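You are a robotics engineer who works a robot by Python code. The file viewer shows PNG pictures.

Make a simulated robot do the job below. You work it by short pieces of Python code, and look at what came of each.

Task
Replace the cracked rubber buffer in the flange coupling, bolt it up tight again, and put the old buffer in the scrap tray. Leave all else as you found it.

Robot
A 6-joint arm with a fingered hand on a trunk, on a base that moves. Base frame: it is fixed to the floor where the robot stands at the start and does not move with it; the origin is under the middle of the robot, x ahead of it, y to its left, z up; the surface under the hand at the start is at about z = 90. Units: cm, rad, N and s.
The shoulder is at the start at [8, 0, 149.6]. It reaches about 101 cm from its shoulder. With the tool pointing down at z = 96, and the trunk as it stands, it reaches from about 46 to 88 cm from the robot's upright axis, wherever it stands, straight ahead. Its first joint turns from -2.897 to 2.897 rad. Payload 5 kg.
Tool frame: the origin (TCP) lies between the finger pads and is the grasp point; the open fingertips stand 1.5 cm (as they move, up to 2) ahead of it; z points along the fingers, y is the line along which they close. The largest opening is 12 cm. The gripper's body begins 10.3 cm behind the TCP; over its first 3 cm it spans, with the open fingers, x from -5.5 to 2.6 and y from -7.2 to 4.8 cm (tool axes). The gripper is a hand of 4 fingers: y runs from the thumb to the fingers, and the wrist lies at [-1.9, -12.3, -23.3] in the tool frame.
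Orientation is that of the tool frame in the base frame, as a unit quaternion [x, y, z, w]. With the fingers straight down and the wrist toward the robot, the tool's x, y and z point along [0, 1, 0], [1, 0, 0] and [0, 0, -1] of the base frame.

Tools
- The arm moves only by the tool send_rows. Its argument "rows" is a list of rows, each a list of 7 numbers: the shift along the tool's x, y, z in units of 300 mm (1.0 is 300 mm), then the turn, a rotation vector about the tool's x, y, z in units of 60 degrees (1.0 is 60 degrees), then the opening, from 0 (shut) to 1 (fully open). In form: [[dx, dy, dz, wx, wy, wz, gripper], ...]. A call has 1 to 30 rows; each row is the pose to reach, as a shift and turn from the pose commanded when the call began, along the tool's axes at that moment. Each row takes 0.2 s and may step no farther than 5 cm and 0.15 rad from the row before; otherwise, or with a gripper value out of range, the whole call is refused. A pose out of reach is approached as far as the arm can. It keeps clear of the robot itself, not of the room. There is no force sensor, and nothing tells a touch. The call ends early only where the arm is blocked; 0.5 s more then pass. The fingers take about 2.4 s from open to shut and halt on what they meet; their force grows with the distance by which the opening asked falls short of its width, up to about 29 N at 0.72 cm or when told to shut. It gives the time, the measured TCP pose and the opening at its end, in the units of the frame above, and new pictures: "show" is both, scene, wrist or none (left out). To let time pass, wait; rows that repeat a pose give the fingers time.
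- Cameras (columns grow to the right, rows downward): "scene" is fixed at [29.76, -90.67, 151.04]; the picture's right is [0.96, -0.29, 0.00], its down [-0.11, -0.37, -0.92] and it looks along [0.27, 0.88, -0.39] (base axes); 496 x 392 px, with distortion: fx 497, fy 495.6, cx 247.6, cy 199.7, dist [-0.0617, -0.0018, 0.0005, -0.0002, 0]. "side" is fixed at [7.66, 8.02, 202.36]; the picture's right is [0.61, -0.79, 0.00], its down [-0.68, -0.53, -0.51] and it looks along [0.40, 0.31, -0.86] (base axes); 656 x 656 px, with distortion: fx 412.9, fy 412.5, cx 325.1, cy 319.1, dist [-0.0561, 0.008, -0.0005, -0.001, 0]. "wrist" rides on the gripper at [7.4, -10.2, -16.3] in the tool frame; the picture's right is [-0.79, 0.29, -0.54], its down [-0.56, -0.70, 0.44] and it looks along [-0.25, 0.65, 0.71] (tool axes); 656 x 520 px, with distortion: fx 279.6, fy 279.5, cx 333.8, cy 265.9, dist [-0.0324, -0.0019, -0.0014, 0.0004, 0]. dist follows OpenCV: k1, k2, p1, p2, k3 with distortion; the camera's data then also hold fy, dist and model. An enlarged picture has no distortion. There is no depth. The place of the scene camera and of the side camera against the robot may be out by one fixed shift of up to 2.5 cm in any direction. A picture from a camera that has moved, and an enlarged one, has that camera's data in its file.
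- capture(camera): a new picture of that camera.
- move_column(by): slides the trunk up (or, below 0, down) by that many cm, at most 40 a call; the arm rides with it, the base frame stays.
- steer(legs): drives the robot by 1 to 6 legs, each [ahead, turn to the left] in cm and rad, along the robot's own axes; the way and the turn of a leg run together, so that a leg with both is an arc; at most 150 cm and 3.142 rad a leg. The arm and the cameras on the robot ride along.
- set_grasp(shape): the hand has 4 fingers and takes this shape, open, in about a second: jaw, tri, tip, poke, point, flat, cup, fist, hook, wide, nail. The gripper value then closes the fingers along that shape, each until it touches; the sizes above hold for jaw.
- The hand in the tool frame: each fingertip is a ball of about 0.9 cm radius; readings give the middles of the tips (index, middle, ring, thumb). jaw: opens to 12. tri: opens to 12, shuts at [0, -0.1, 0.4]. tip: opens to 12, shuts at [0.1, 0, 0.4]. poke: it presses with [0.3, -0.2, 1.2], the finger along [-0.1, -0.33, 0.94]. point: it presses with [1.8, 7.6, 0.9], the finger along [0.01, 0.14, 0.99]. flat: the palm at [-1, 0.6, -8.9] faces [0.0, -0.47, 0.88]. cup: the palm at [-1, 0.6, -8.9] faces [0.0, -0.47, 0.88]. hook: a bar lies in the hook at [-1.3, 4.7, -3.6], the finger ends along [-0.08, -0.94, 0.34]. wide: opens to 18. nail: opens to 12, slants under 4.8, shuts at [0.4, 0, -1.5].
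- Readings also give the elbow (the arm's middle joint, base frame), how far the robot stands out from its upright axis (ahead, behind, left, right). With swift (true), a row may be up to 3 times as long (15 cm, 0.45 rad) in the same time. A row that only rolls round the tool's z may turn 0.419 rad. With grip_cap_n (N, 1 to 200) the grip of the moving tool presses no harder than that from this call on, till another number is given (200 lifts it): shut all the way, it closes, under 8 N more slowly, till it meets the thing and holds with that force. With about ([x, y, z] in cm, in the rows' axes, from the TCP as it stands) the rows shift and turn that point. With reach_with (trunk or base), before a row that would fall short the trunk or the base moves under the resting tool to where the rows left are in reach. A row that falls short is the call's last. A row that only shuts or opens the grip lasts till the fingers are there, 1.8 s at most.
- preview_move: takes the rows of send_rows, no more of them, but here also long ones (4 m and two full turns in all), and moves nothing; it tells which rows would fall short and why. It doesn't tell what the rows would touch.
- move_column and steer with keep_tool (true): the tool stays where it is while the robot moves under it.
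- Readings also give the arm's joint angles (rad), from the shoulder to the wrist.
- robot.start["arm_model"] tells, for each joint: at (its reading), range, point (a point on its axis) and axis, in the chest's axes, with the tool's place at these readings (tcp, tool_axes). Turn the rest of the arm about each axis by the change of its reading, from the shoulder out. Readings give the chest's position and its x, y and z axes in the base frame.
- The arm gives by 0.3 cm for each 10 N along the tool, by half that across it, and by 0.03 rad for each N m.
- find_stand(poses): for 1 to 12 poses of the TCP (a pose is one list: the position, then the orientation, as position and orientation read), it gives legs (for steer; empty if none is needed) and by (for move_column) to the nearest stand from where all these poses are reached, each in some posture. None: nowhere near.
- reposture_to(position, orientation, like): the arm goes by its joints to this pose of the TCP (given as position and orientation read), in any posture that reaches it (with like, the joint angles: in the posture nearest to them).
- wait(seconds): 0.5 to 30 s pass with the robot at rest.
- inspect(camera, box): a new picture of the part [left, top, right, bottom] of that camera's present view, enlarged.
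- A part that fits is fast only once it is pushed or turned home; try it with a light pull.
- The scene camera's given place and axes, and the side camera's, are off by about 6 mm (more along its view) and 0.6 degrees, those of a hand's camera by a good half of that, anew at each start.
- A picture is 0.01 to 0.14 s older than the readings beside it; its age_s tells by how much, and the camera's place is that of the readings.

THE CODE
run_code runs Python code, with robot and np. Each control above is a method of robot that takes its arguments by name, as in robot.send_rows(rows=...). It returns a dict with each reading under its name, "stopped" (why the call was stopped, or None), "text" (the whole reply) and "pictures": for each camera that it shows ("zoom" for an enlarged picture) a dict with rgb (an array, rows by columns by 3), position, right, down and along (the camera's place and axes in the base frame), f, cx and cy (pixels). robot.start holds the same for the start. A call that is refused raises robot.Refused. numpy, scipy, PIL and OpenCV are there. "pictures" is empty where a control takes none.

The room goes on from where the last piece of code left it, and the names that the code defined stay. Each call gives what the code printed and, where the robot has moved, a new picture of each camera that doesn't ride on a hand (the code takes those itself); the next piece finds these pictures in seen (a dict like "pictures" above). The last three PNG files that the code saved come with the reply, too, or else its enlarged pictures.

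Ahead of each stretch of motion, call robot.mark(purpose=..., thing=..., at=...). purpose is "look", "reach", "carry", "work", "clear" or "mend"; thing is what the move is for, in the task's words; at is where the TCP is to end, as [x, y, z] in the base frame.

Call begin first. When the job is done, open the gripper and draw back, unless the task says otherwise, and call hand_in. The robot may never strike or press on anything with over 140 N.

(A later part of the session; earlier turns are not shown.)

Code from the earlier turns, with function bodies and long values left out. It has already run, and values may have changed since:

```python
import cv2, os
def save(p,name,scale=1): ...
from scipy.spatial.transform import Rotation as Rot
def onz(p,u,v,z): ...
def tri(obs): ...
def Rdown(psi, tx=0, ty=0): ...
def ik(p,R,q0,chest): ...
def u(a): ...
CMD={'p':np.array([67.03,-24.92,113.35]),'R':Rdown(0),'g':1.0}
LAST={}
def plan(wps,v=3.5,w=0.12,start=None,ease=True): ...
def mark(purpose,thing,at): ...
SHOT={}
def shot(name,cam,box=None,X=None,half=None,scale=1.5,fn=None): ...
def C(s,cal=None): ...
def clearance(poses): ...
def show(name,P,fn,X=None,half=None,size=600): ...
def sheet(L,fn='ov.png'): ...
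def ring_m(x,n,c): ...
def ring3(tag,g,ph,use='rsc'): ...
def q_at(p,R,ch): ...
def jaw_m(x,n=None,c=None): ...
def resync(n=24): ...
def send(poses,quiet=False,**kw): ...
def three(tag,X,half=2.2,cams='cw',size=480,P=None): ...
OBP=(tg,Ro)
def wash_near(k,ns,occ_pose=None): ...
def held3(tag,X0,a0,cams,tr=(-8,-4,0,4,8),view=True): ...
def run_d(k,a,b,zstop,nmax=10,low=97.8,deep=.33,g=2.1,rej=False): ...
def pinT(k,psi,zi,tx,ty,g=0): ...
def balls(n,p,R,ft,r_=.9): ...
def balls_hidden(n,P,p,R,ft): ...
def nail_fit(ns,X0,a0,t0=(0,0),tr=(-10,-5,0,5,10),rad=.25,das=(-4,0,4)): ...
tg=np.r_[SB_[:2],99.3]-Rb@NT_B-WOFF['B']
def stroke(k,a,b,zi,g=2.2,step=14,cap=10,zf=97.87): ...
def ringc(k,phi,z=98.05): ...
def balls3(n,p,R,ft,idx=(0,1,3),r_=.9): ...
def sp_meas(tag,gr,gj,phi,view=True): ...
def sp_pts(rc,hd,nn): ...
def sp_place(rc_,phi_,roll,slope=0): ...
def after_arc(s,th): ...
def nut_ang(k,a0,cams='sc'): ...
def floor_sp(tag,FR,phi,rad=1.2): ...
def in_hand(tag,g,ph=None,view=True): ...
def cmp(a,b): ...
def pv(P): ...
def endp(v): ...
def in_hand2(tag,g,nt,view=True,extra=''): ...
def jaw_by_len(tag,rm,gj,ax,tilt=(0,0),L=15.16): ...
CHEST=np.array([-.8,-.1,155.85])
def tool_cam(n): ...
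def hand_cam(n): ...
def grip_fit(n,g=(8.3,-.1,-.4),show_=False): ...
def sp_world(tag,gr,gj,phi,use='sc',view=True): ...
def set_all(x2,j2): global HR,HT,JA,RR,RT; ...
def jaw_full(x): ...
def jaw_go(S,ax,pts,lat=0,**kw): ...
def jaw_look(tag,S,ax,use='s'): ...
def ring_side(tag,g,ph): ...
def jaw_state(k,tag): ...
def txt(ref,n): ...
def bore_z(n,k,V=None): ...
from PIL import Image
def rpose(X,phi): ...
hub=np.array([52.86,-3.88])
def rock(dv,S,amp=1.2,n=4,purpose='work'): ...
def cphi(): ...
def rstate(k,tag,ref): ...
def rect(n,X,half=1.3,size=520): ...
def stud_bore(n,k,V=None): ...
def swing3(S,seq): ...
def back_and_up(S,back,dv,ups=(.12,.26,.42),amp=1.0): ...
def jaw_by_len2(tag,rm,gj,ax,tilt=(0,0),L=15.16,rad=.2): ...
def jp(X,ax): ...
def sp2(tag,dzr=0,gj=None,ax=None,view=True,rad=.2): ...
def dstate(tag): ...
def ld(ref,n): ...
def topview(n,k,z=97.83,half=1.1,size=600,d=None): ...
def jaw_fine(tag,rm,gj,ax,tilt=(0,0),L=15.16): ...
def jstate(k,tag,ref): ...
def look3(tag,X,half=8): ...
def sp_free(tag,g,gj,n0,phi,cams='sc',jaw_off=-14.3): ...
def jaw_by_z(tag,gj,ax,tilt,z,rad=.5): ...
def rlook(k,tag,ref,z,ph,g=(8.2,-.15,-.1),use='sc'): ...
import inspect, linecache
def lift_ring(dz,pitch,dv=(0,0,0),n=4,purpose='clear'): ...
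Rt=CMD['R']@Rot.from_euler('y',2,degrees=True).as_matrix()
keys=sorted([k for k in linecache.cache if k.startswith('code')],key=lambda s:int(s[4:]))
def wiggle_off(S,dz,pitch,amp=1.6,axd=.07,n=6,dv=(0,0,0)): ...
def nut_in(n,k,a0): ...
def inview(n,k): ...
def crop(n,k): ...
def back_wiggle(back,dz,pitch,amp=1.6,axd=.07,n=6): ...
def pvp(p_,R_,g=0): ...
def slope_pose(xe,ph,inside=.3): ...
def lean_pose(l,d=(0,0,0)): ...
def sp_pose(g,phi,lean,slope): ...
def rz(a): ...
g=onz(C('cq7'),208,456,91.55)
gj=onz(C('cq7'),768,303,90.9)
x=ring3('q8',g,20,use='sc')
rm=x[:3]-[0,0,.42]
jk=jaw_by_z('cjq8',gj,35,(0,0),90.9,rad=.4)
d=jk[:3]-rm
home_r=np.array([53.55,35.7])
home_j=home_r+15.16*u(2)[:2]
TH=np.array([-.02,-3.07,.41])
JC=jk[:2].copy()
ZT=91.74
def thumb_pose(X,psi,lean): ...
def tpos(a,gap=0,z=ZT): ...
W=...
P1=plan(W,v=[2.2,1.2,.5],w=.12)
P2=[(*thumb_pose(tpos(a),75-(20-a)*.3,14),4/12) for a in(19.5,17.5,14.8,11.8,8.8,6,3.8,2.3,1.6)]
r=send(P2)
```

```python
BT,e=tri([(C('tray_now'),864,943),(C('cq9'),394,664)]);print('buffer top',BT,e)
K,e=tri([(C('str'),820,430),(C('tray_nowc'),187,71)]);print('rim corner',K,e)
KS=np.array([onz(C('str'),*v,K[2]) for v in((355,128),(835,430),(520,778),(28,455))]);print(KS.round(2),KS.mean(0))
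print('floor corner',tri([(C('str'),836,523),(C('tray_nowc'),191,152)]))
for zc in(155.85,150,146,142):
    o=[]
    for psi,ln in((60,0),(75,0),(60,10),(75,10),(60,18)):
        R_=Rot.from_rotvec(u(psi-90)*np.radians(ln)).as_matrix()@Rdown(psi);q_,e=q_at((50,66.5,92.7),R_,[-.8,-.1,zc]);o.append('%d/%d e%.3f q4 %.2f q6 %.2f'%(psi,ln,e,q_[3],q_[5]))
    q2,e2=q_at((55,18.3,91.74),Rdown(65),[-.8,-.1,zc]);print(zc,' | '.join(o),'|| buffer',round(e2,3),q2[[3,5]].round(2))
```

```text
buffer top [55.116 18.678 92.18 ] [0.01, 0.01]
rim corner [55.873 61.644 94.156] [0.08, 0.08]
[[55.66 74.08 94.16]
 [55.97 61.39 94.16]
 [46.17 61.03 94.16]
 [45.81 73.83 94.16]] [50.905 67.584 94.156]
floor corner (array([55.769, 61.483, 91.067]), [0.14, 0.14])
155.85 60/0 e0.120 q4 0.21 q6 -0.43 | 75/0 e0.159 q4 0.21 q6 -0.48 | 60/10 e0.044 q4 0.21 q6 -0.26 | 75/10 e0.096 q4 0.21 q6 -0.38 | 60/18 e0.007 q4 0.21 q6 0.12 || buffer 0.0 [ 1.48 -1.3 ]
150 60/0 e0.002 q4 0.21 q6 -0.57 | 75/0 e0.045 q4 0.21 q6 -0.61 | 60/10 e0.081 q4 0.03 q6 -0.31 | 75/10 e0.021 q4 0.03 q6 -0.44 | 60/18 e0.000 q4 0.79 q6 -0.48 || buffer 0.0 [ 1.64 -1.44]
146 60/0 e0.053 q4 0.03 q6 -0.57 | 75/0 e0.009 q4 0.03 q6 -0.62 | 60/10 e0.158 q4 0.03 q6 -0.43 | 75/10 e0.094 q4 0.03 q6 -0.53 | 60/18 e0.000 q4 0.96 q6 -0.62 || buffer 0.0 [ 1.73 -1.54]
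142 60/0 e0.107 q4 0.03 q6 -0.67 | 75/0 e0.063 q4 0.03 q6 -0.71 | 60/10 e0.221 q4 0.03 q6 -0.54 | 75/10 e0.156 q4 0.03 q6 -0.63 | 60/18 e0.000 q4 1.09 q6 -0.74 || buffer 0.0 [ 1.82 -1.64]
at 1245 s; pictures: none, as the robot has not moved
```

```python
for z in(97,99,100.5,102):
    print(z,[(psi,ln,pvp(np.array([50.6,66.6,z]),Rot.from_rotvec(u(psi-90)*np.radians(ln)).as_matrix()@Rdown(psi),.3)[:25]) for psi,ln in((62,0),(70,0),(62,5))])
for psi in(62,70):
    q=np.array(LAST['r']['joint angles'])
    for y in(40,50,58,63,66.6): q,e=ik(np.array([50.6,y,101]),Rdown(psi),q,CHEST)
    print(psi,q.round(2),e)
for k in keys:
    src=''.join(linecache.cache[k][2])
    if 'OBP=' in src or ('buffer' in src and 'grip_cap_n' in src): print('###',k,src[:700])
```

```text
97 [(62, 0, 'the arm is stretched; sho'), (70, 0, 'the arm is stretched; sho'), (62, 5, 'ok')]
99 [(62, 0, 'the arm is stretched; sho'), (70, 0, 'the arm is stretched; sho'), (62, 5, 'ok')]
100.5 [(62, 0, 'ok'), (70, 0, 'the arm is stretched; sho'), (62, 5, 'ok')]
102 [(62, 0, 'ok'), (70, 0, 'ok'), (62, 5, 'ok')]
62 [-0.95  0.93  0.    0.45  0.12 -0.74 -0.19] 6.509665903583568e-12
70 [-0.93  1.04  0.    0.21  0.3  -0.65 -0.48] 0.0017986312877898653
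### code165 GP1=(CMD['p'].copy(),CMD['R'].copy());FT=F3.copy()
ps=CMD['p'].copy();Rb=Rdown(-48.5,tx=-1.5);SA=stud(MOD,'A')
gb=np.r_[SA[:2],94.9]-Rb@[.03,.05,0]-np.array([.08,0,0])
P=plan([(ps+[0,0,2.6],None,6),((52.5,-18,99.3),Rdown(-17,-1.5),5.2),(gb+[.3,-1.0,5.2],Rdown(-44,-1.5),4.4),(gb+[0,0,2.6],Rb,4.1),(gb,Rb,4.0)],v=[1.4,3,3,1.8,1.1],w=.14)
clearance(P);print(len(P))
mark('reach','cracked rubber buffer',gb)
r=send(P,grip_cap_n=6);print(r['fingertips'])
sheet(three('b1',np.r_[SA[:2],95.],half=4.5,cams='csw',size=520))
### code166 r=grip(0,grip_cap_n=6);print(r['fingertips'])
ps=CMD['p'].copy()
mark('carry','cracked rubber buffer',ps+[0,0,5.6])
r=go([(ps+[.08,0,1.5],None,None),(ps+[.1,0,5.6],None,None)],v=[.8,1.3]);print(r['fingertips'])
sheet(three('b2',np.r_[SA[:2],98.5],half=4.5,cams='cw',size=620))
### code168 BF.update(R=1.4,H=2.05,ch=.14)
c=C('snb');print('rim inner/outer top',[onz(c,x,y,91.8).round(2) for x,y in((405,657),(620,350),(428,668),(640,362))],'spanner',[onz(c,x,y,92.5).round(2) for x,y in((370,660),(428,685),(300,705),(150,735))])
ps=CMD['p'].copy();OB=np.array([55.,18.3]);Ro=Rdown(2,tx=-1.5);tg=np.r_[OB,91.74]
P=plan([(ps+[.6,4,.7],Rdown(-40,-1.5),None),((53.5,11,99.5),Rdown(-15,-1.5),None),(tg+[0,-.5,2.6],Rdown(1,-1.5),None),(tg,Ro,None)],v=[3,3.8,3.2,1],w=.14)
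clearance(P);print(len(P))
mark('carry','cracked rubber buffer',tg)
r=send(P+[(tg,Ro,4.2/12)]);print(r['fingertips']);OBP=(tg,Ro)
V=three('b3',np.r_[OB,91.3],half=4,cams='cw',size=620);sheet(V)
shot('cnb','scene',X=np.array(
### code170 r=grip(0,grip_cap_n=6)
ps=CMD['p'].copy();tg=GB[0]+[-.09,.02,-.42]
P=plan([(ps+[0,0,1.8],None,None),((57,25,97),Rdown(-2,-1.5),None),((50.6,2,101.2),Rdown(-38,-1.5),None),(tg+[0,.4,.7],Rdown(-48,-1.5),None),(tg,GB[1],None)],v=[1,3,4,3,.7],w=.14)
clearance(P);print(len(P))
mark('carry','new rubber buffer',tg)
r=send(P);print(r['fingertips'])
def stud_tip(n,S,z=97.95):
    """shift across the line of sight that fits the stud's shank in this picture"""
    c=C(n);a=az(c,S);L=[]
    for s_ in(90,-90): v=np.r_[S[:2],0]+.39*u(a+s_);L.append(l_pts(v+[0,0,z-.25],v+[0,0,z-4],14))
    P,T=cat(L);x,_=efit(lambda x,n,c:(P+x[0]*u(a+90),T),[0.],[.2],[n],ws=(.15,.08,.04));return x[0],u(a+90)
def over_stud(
at 1245 s; pictures: scene, side
```

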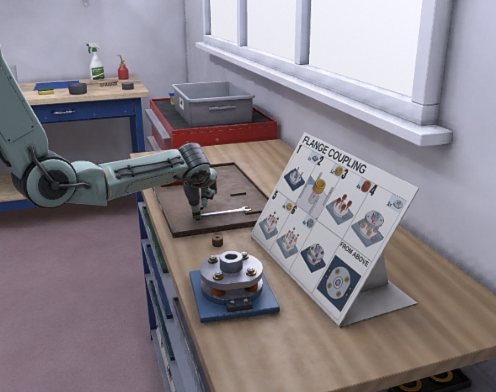

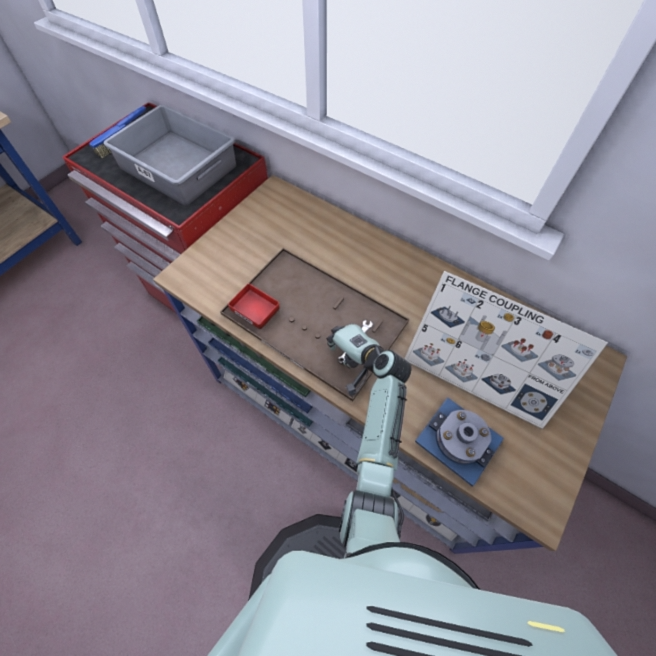

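```python
def Rl(psi,ln): return Rot.from_rotvec(u(psi-90)*np.radians(ln)).as_matrix()@Rdown(psi)
ps=CMD['p'].copy();Rb=Rl(59,2.5);gb=np.array([55.12,18.66,91.76])-Rb@np.array([0,.05,0])
P=plan([(ps+[0,-.55,.5],None,4.0),(ps+[.15,-2.6,2.6],Rl(68,11),4.2),((54.7,24.5,96.2),Rl(62,5),4.4),(gb+[0,.2,2.6],Rb,4.4),(gb,Rb,4.1)],v=[.7,2,3.4,2.6,1.1],w=.12)
print(len(P),pv(P));clearance(P)
mark('reach','old cracked buffer',gb);r=send(P,grip_cap_n=6);print(r['fingertips'])
sheet(three('z0',np.array([55.12,18.66,91.6]),half=4,cams='cw',size=620))
shot('cz0','scene',X=[61,35,91.5],half=11,fn='a',scale=2)
```

```text
11 every row is in reach
clear wrist/hand/cam [16.841  1.909 25.729] ik err 0.0 q end [-0.146  0.127  0.     1.514  0.552 -1.215 -0.966]
t 1247.7 p [55.16 18.67 91.72] dp [ 0.066  0.053 -0.038] drot(deg,base) [ 0.1  -0.05  0.15] yaw 59.1 grip 4.07 STOP: None
[[1.09, 3.02, 0.54], [-1.04, 2.93, 0.5], [-3.27, -0.77, -6.62], [0.02, -3.12, 0.27]]
at 1248 s; pictures: scene, side, ov.png, a.png
```

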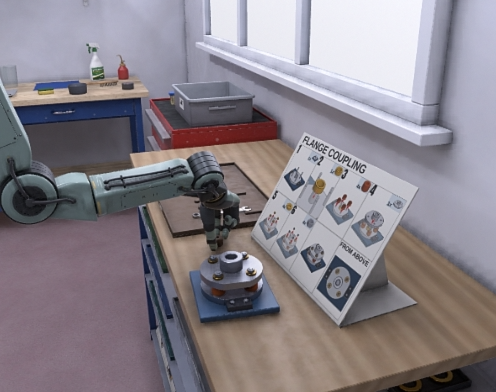

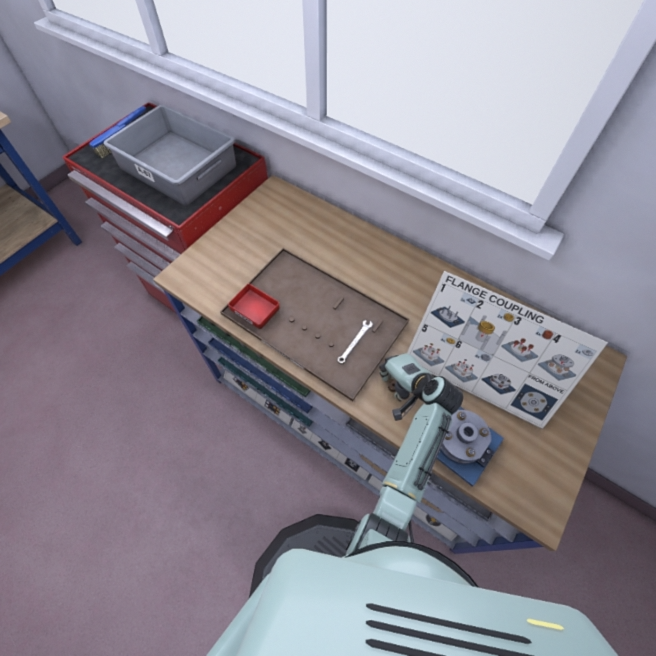

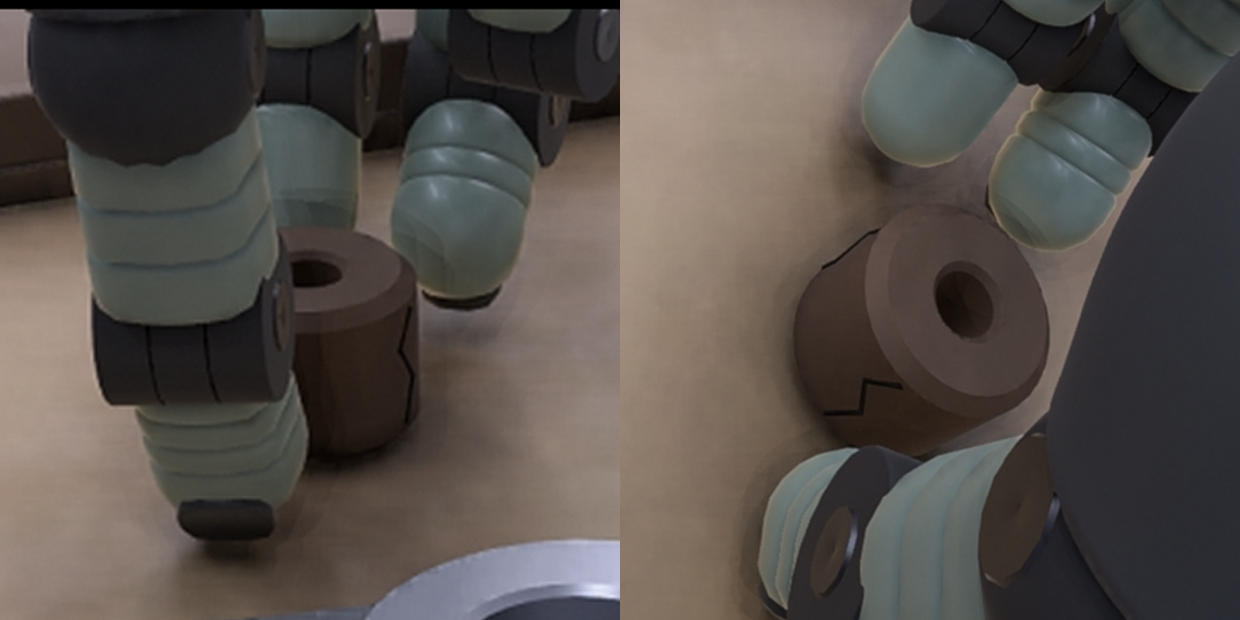

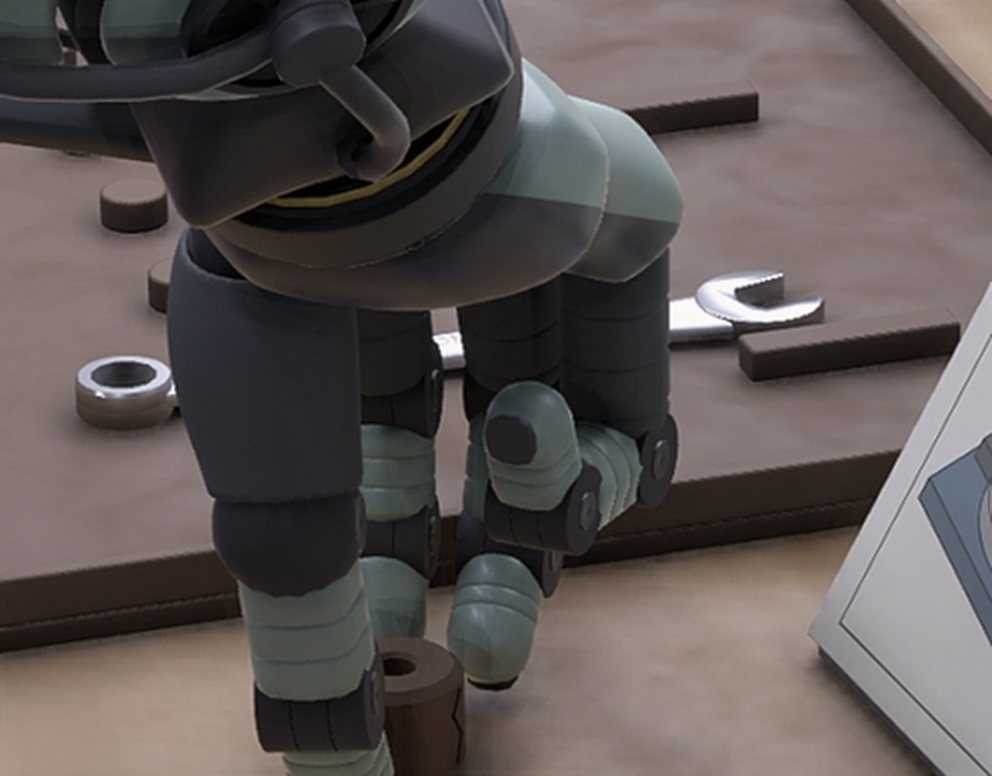

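```python
mark('reach','old cracked buffer',gb)
r=send([(gb,Rb,0)],quiet=True);print(r['fingertips'],r['grip_width'])
assert 1.8<r['grip_width']<3.1
Rt=Rl(62,3);tg=np.array([50.1,66.6,100.2])
P=plan([(gb+[0,.1,1.6],None,None),((54.4,25,96.8),Rl(59.5,2.5),None),((52,47,99.8),Rl(61,3),None),(tg,Rt,None)],v=[1,3,4.2,3.8],w=.12)
print(len(P),pv(P))
mark('carry','old cracked buffer',tg-[0,0,7.3]);r=send(P);print(r['fingertips'],r['joint angles'],r['chest position'])
shot('sz1','side',X=[50.5,67,95],half=11,fn='a',scale=1.5);shot('cz1','scene',X=[50.5,67,96],half=10,fn='b',scale=2);shot('wz1','wrist',X=tg-[0,0,3],half=11,fn='c',scale=1.5)
```

```text
[[1.16, 1.6, 0.49], [-1.09, 1.67, 0.5], [-3.27, -0.77, -6.62], [0.04, -2.29, 0.41]] 1.76
Traceback (most recent call last):
  File "code478", line 3, in <module>
    assert 1.8<r['grip_width']<3.1
           ^^^^^^^^^^^^^^^^^^^^^^^
AssertionError
at 1249 s; pictures: scene, side
```

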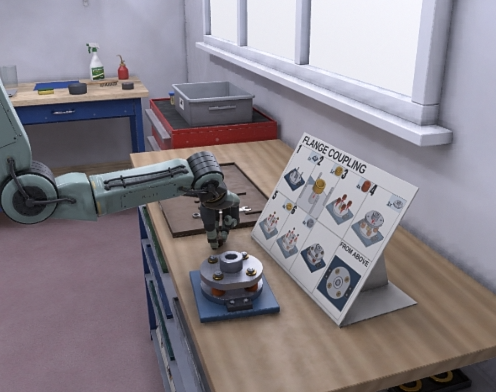

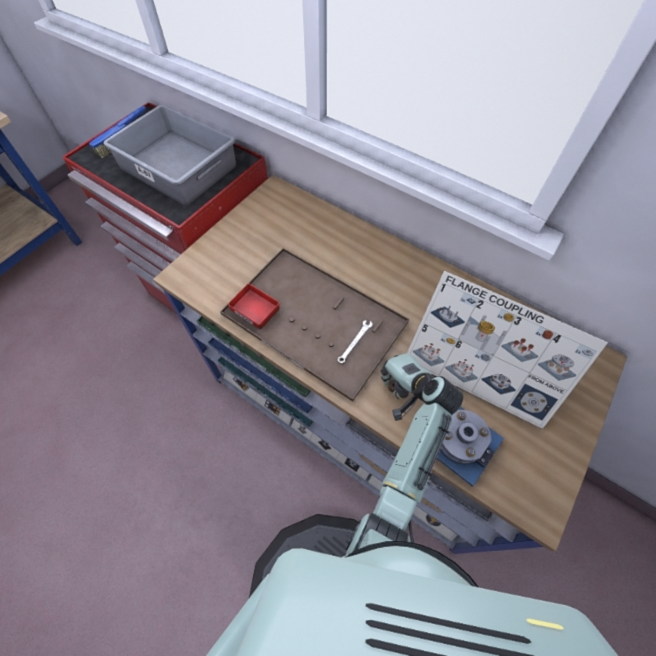

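```python
for n_ in('wb2','wb3'): print(n_,SHOT[n_]['r']['fingertips'],SHOT[n_]['r']['grip_width'])
sheet(three('z1',np.array([55.12,18.66,91.6]),half=4,cams='cw',size=620))
```

```text
wb2 [[1.07, 1.22, 0.48], [-1.18, 1.25, 0.52], [-3.36, -0.46, -7.75], [0.09, -1.57, 0.49]] 0.8
wb3 [[1.07, 1.22, 0.48], [-1.18, 1.25, 0.52], [-3.36, -0.46, -7.75], [0.09, -1.57, 0.49]] 0.8
at 1249 s; pictures: ov.png
```

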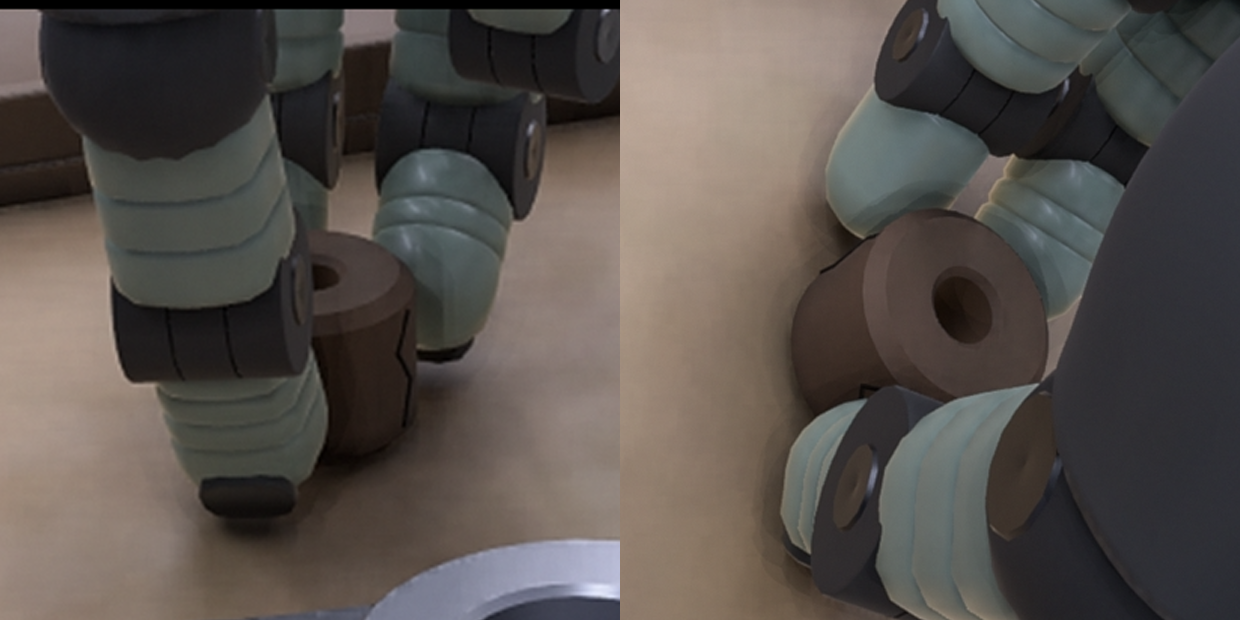

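```python
Rt=Rl(62,3);tg=np.array([50.1,66.6,100.2])
P=plan([(gb+[0,.1,1.6],None,None),((54.4,25,96.8),Rl(59.5,2.5),None),((52,47,99.8),Rl(61,3),None),(tg,Rt,None)],v=[1,3,4.2,3.8],w=.12)
print(len(P),pv(P))
mark('carry','old cracked buffer',tg-[0,0,7.3]);r=send(P);print(r['fingertips'],r['joint angles'],r['chest position'])
shot('sz1','side',X=[50.5,67,95],half=11,fn='a',scale=1.5);shot('cz1','scene',X=[50.5,67,96],half=10,fn='b',scale=2);shot('wz1','wrist',X=tg-[0,0,3],half=11,fn='c',scale=1.5)
```

```text
16 every row is in reach
t 1252.7 p [ 50.08  66.57 100.32] dp [-0.02 -0.03  0.12] drot(deg,base) [ 0.13  0.25 -0.12] yaw 61.9 grip 1.78 STOP: None
[[1.19, 1.54, 0.5], [-1.01, 1.66, 0.37], [-3.37, -0.61, -7.74], [-0.07, -2.21, 0.37]] [-0.967, 0.853, 0.0, 0.559, 0.126, -0.721, -0.188] [-0.73, -0.22, 155.82]
at 1253 s; pictures: scene, side, a.png, b.png, c.png
```

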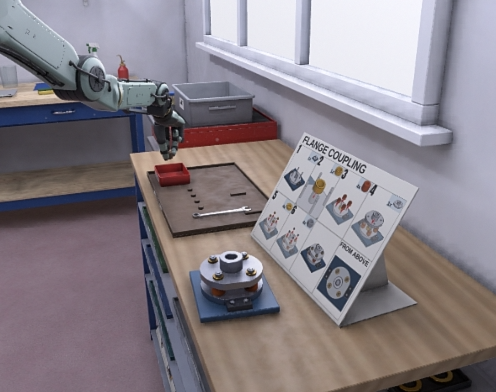

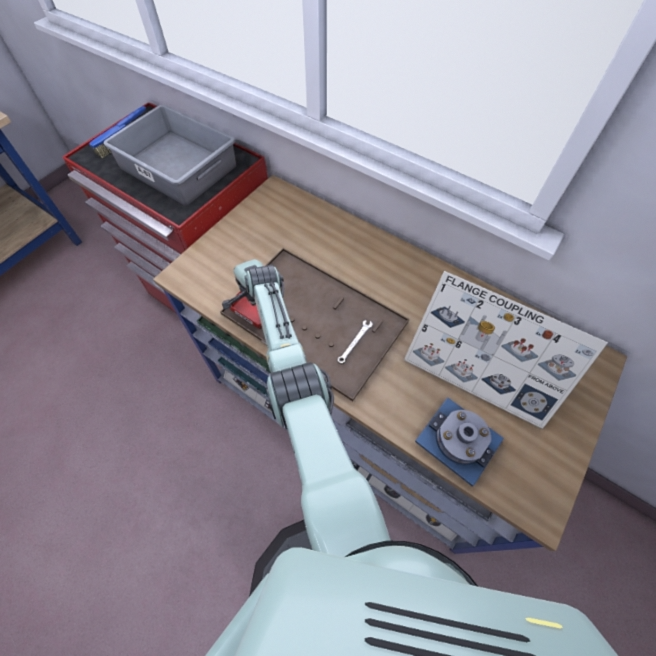

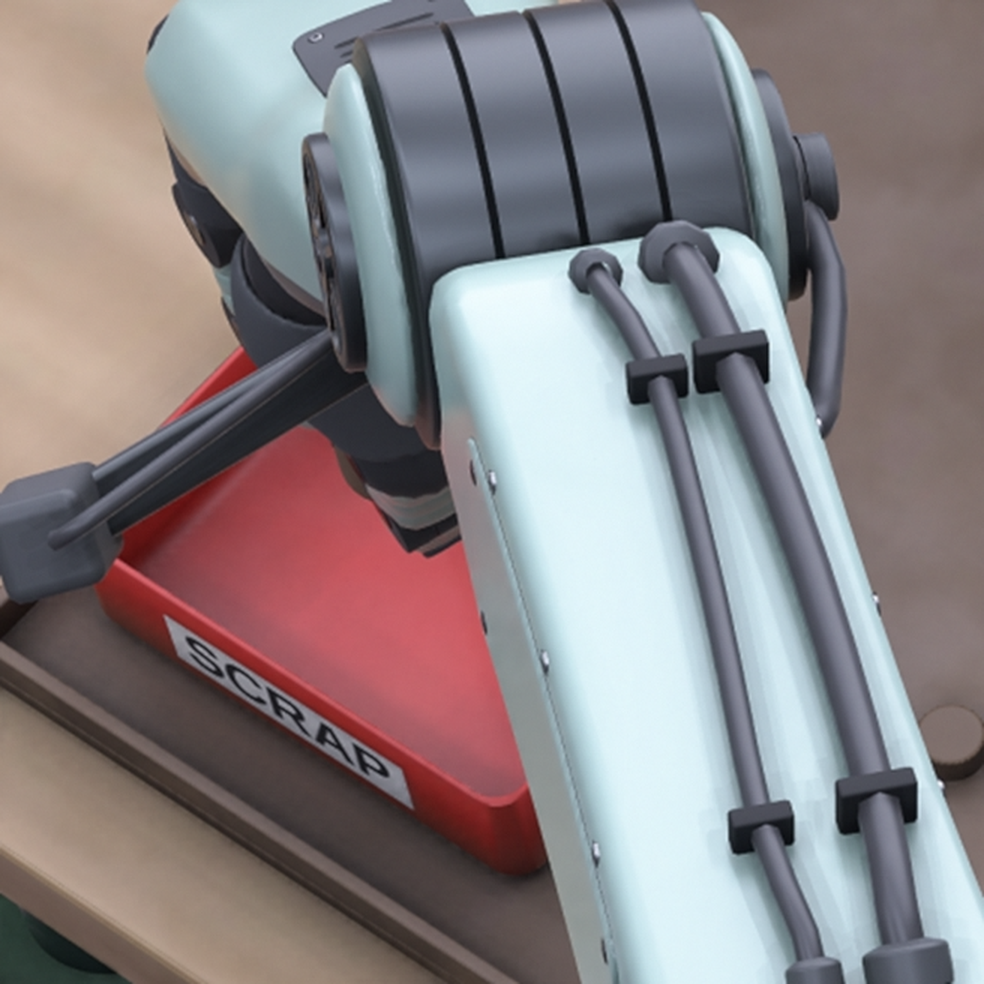

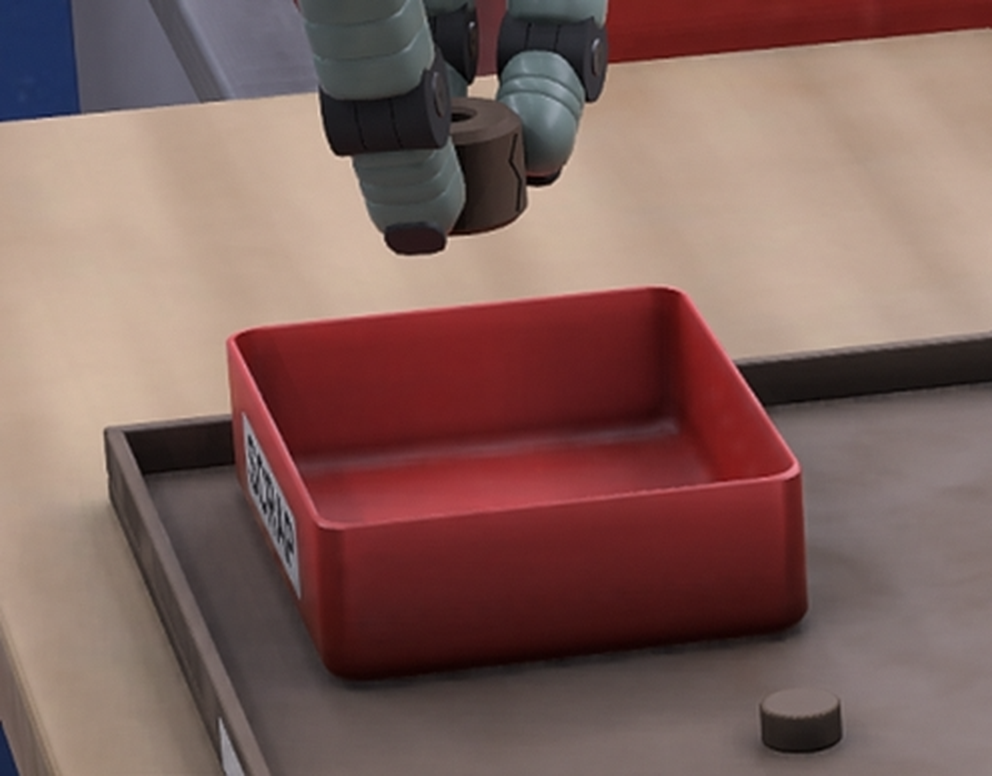

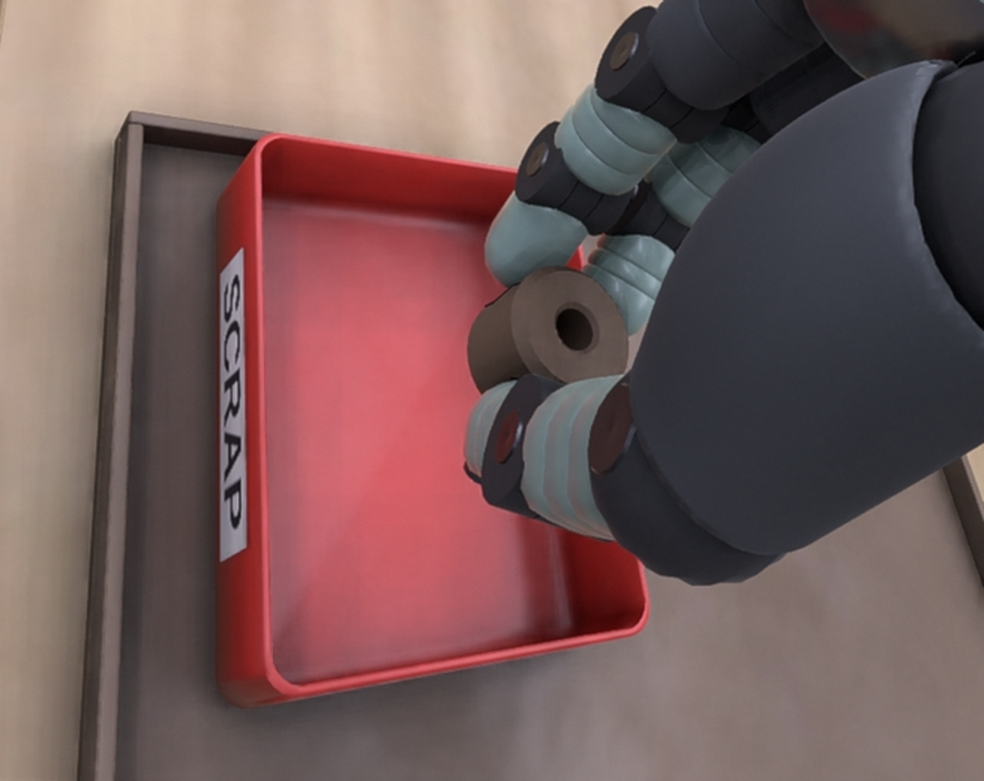

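```python
for nm,a,b,c_ in(('SW',(330,527),(285,692),(517,765)),('SE',(797,470),(640,622),(820,430)),('NW',(232,338),(265,140),(42,455))):
    X,e=tri([(C('cz1'),*a),(C('wz1'),*b)]);X2,e2=tri([(C('cz1'),*a),(C('str'),*c_)]);print(nm,X.round(2),e,X2.round(2),e2)
X,e=tri([(C('cz1'),462,117),(C('wz1'),574,326)]);print('buffer top',X,e)
print('tray foot',onz(C('cz1'),345,680,90.75),onz(C('cz1'),345,680,91.0),tri([(C('cz1'),345,680),(C('wz1'),240,705)]))
```

```text
SW [46.5  60.95 94.2 ] [0.09, 0.09] [46.43 61.35 94.02] [0.03, 0.03]
SE [55.91 61.42 94.13] [0.06, 0.06] [55.93 61.71 94.03] [0.08, 0.08]
NW [46.02 73.64 94.03] [0.07, 0.07] [45.99 73.7  94.  ] [0.04, 0.04]
buffer top [ 50.265  66.528 100.635] [0.06, 0.06]
tray foot [46.506 61.266 90.75 ] [46.441 60.626 91.   ] (array([46.617, 60.925, 90.932]), [0.15, 0.15])
at 1253 s; pictures: none, as the robot has not moved
```

```python
mark('carry','old cracked buffer',tg-[0,0,7.45])
r=robot.move_column(by=-7.45);LAST['r']=r;print(r['stopped'],r['position'],r['fingertips'],r['chest position'],r['time_s'])
p_,R_=resync();CMD.update(p=p_,R=R_);CHEST=np.array([-.8,-.1,155.85-7.45])
shot('cz2','scene',X=[50.5,67,94],half=9,fn='a',scale=2);shot('wz2','wrist',X=CMD['p']-[0,0,1],half=8,fn='b',scale=1.5)
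```

```text
None [50.18, 66.65, 92.89] [[1.16, 1.57, 0.4], [-1.01, 1.66, 0.37], [-3.36, -0.45, -7.82], [-0.07, -2.21, 0.37]] [-0.88, -0.19, 148.39] 1254.2
cmd [50.028 66.551 92.763] rms 0.027 rot vs old CMD [ 0.   -0.02  0.03] tips [[1.2, 1.6, 0.5], [0.0, -2.2, 0.4]]
at 1254 s; pictures: scene, side, a.png, b.png
```

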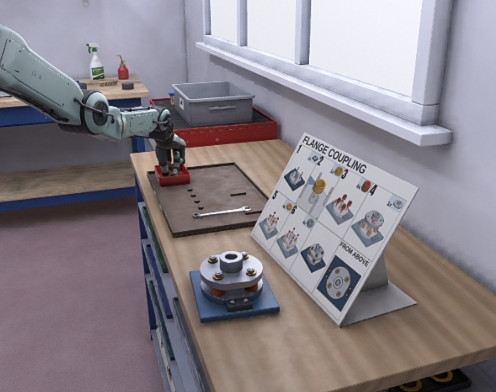

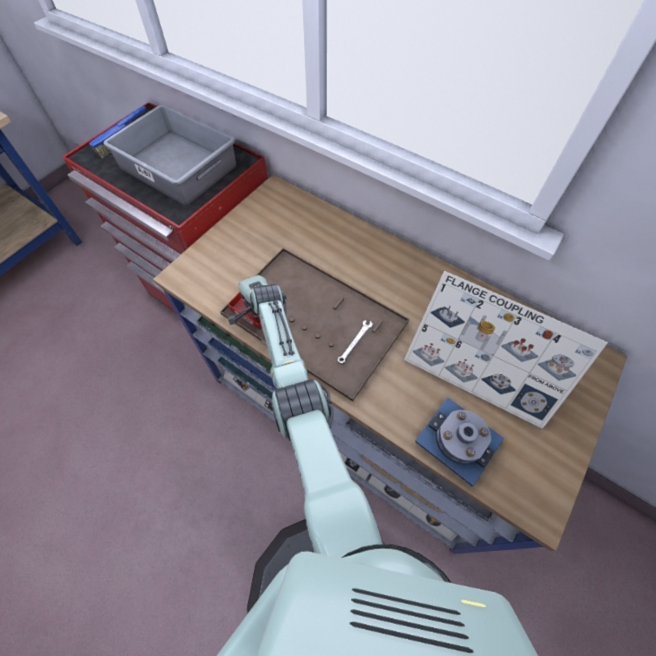

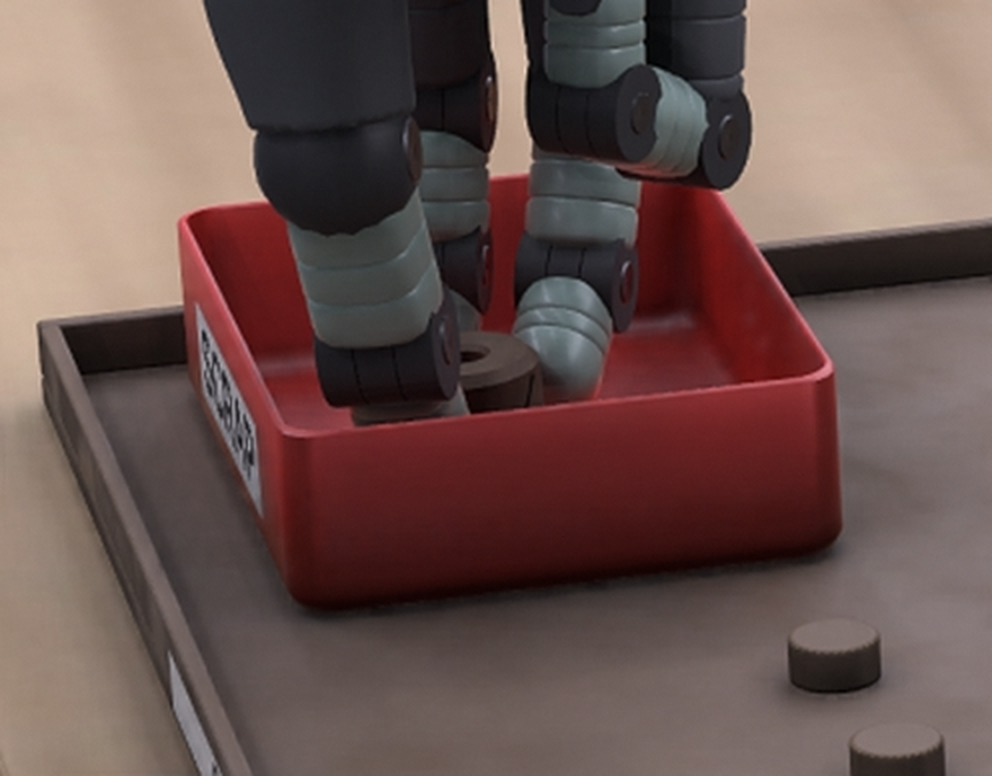

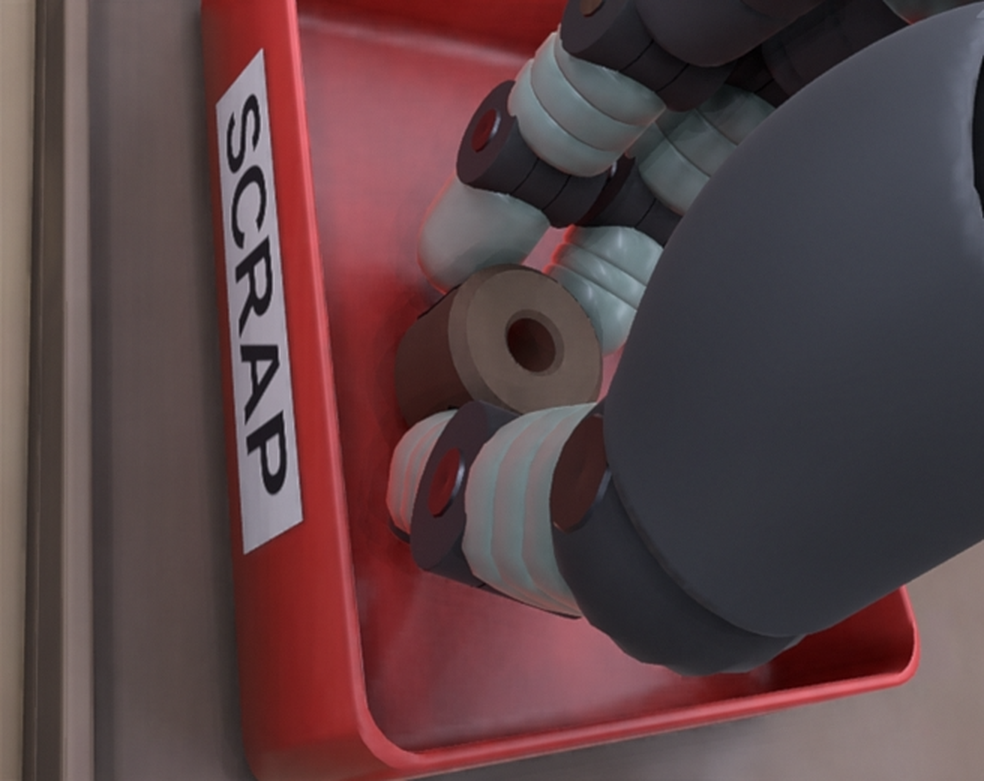

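```python
ps=CMD['p'].copy();R_=CMD['R'].copy();end=np.array([47.5,50,110.])
P0_=[(ps,R_,3.6/12)]
P=plan([(ps+[0,0,1.2],None,3.7),(ps+[-.2,-.4,4.8],None,4.2),(end,Rl(52,3),12)],v=[1,1.8,3],start=P0_[0])
print(len(P),pv(P0_+P))
mark('clear','old cracked buffer',end);r=send(P0_+P);print(r['grip_width'])
shot('cz3','scene',X=[54,52,92],half=16,fn='a',scale=2);shot('sz3','side',X=[50.5,67,92],half=10,fn='b',scale=1.5);shot('wz3','wrist',fn='c',scale=1.5)
```

```text
12 every row is in reach
t 1258.3 p [ 47.43  49.9  110.  ] dp [-0.07 -0.1   0.  ] drot(deg,base) [ 0.37 -0.06 -0.06] yaw 51.9 grip 7.84 STOP: None
7.84
at 1259 s; pictures: scene, side, a.png, b.png, c.png
```

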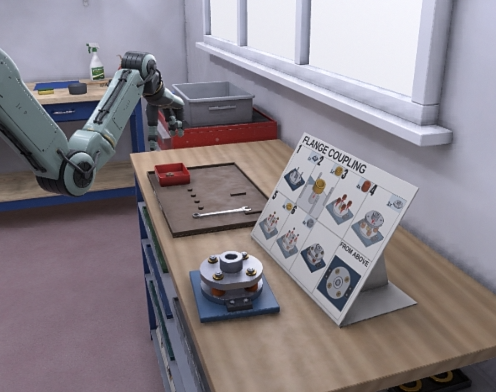

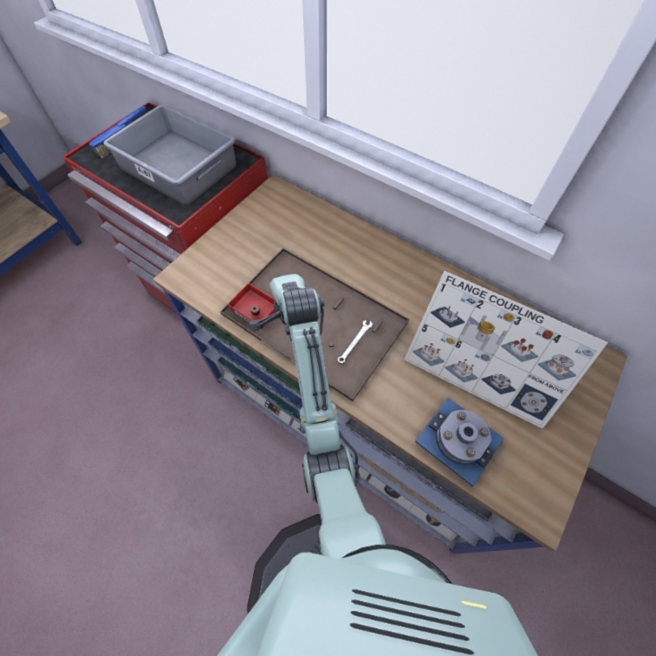

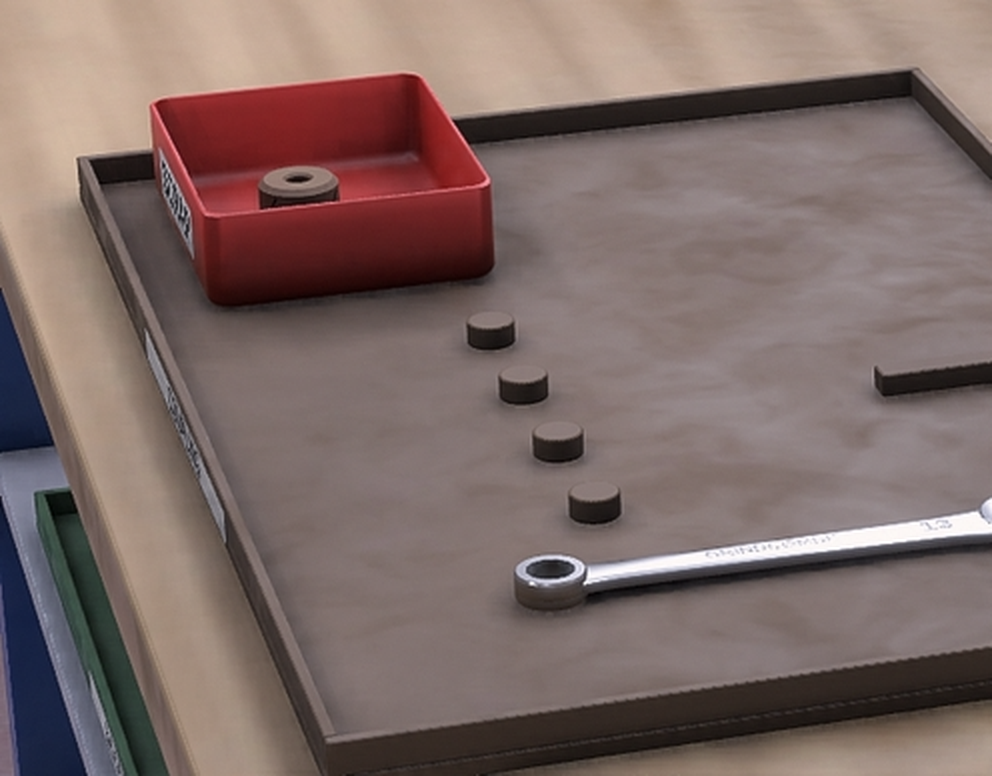

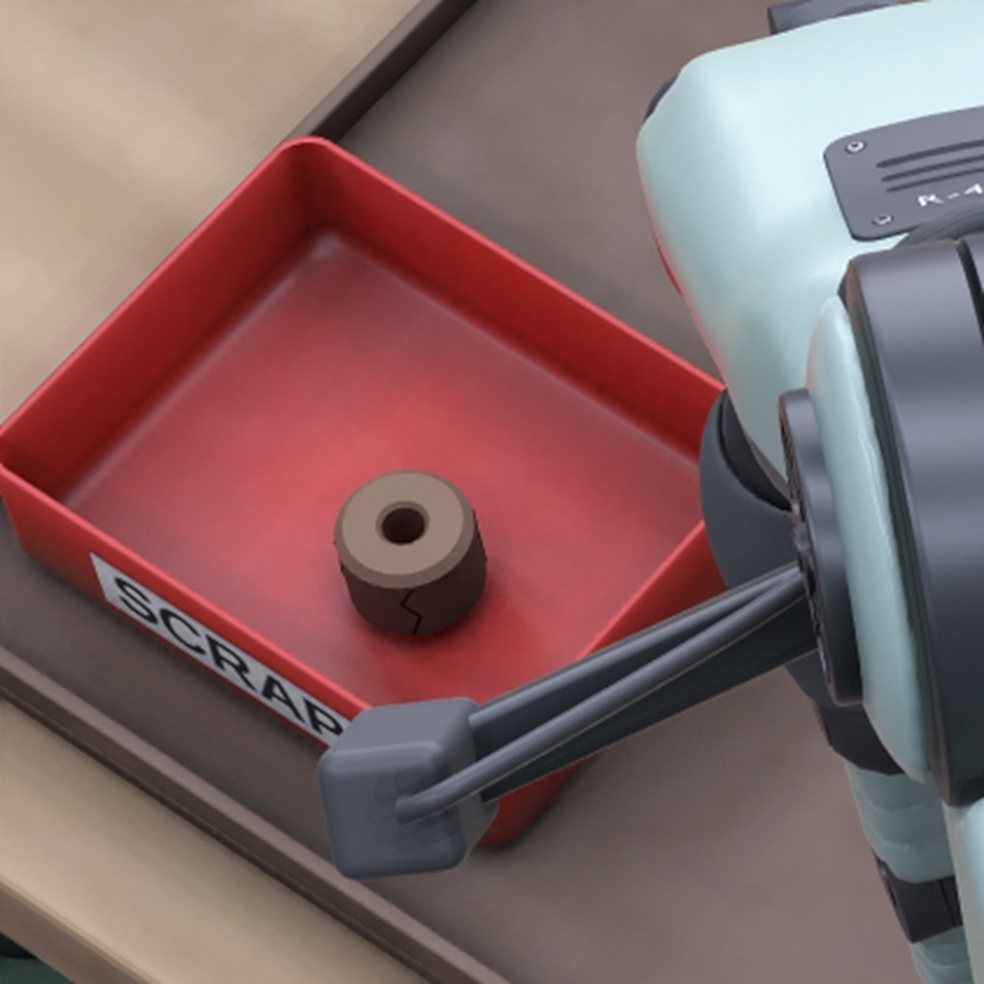

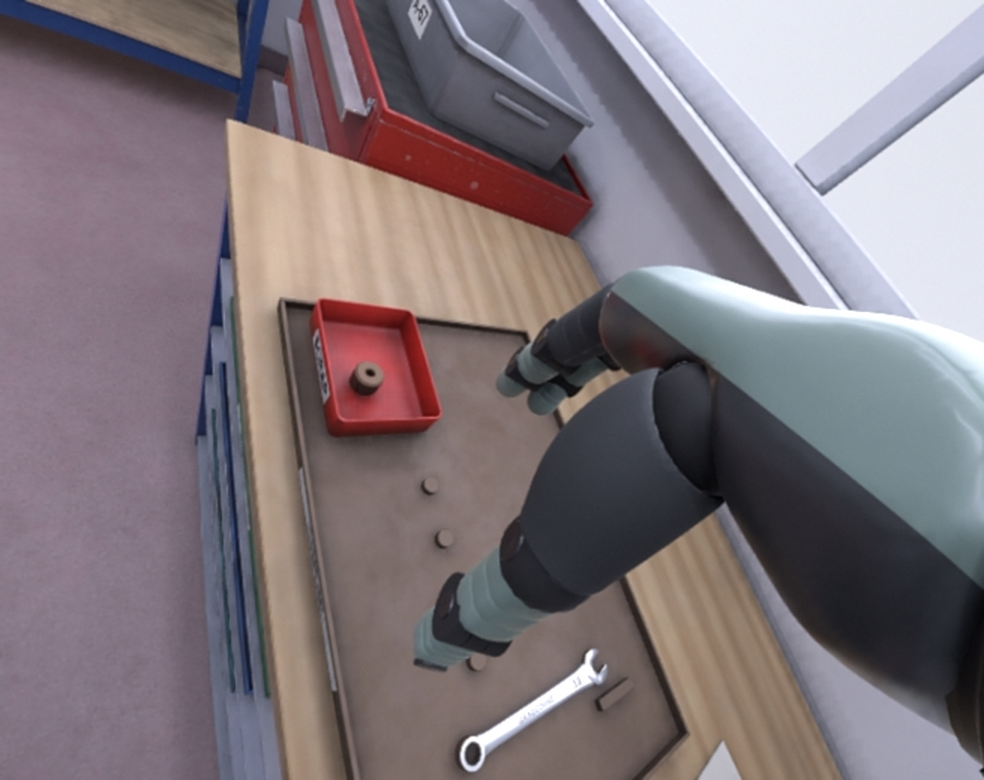

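```python
ft_={'A':99.7,'B':105.7,'C':111.5,'D':120.3}
for k,a in(('A',25.5),('B',34.5),('C',48.5),('D',51)):
    an,_=nut_ang(k,a,cams='sc');print('   ',k,'past finger-tight %.0f'%(ft_[k]-an))
g=np.array([52.9,35.5,91.55])
for c_,nm in(('s','side'),('c','scene')): shot(c_+'z4',nm,X=g,half=4,fn='t')
x=ring3('z4',g,2,use='sc');print('ring off home',(x[:2]-[53.55,35.7]).round(2))
shot('cz5','scene',X=np.r_[hub,95],half=11,fn='a',scale=2);shot('sz5','side',X=np.r_[hub,95],half=12,fn='t',scale=1.5);os.remove('t.png')
r=robot.capture(camera='scene');print(r.get('grip_width'),r.get('time_s'))
rows=[]
for cam in('scene','side'):
    A_=robot.start['pictures'][cam]['rgb'];B_=robot.capture(camera=cam)['pictures'][cam]['rgb'];im=np.concatenate([A_,B_],1);rows.append(cv2.resize(im,(1600,int(1600*im.shape[0]/im.shape[1])),interpolation=cv2.INTER_CUBIC))
Image.fromarray(np.concatenate(rows,0)).save('b.png');save(SHOT['sz5'],'c.png',1.5)
```

```text
A angle 24.5 [-0.004 -0.006  0.001] [0.83, 0.7]
    A past finger-tight 75
B angle 32.9 [-0.002 -0.004 -0.013] [0.87, 0.74]
    B past finger-tight 73
C angle 47.1 [ 0.002 -0.006 -0.028] [0.91, 0.78]
    C past finger-tight 64
D angle 49.3 [-0.002  0.002 -0.007] [0.88, 0.75]
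    D past finger-tight 71
ring [52.861 35.229 91.525  0.987  0.433  3.225] [0.91, 0.97]
ring off home [-0.69 -0.47]
None None
at 1259 s; pictures: a.png, b.png, c.png
```

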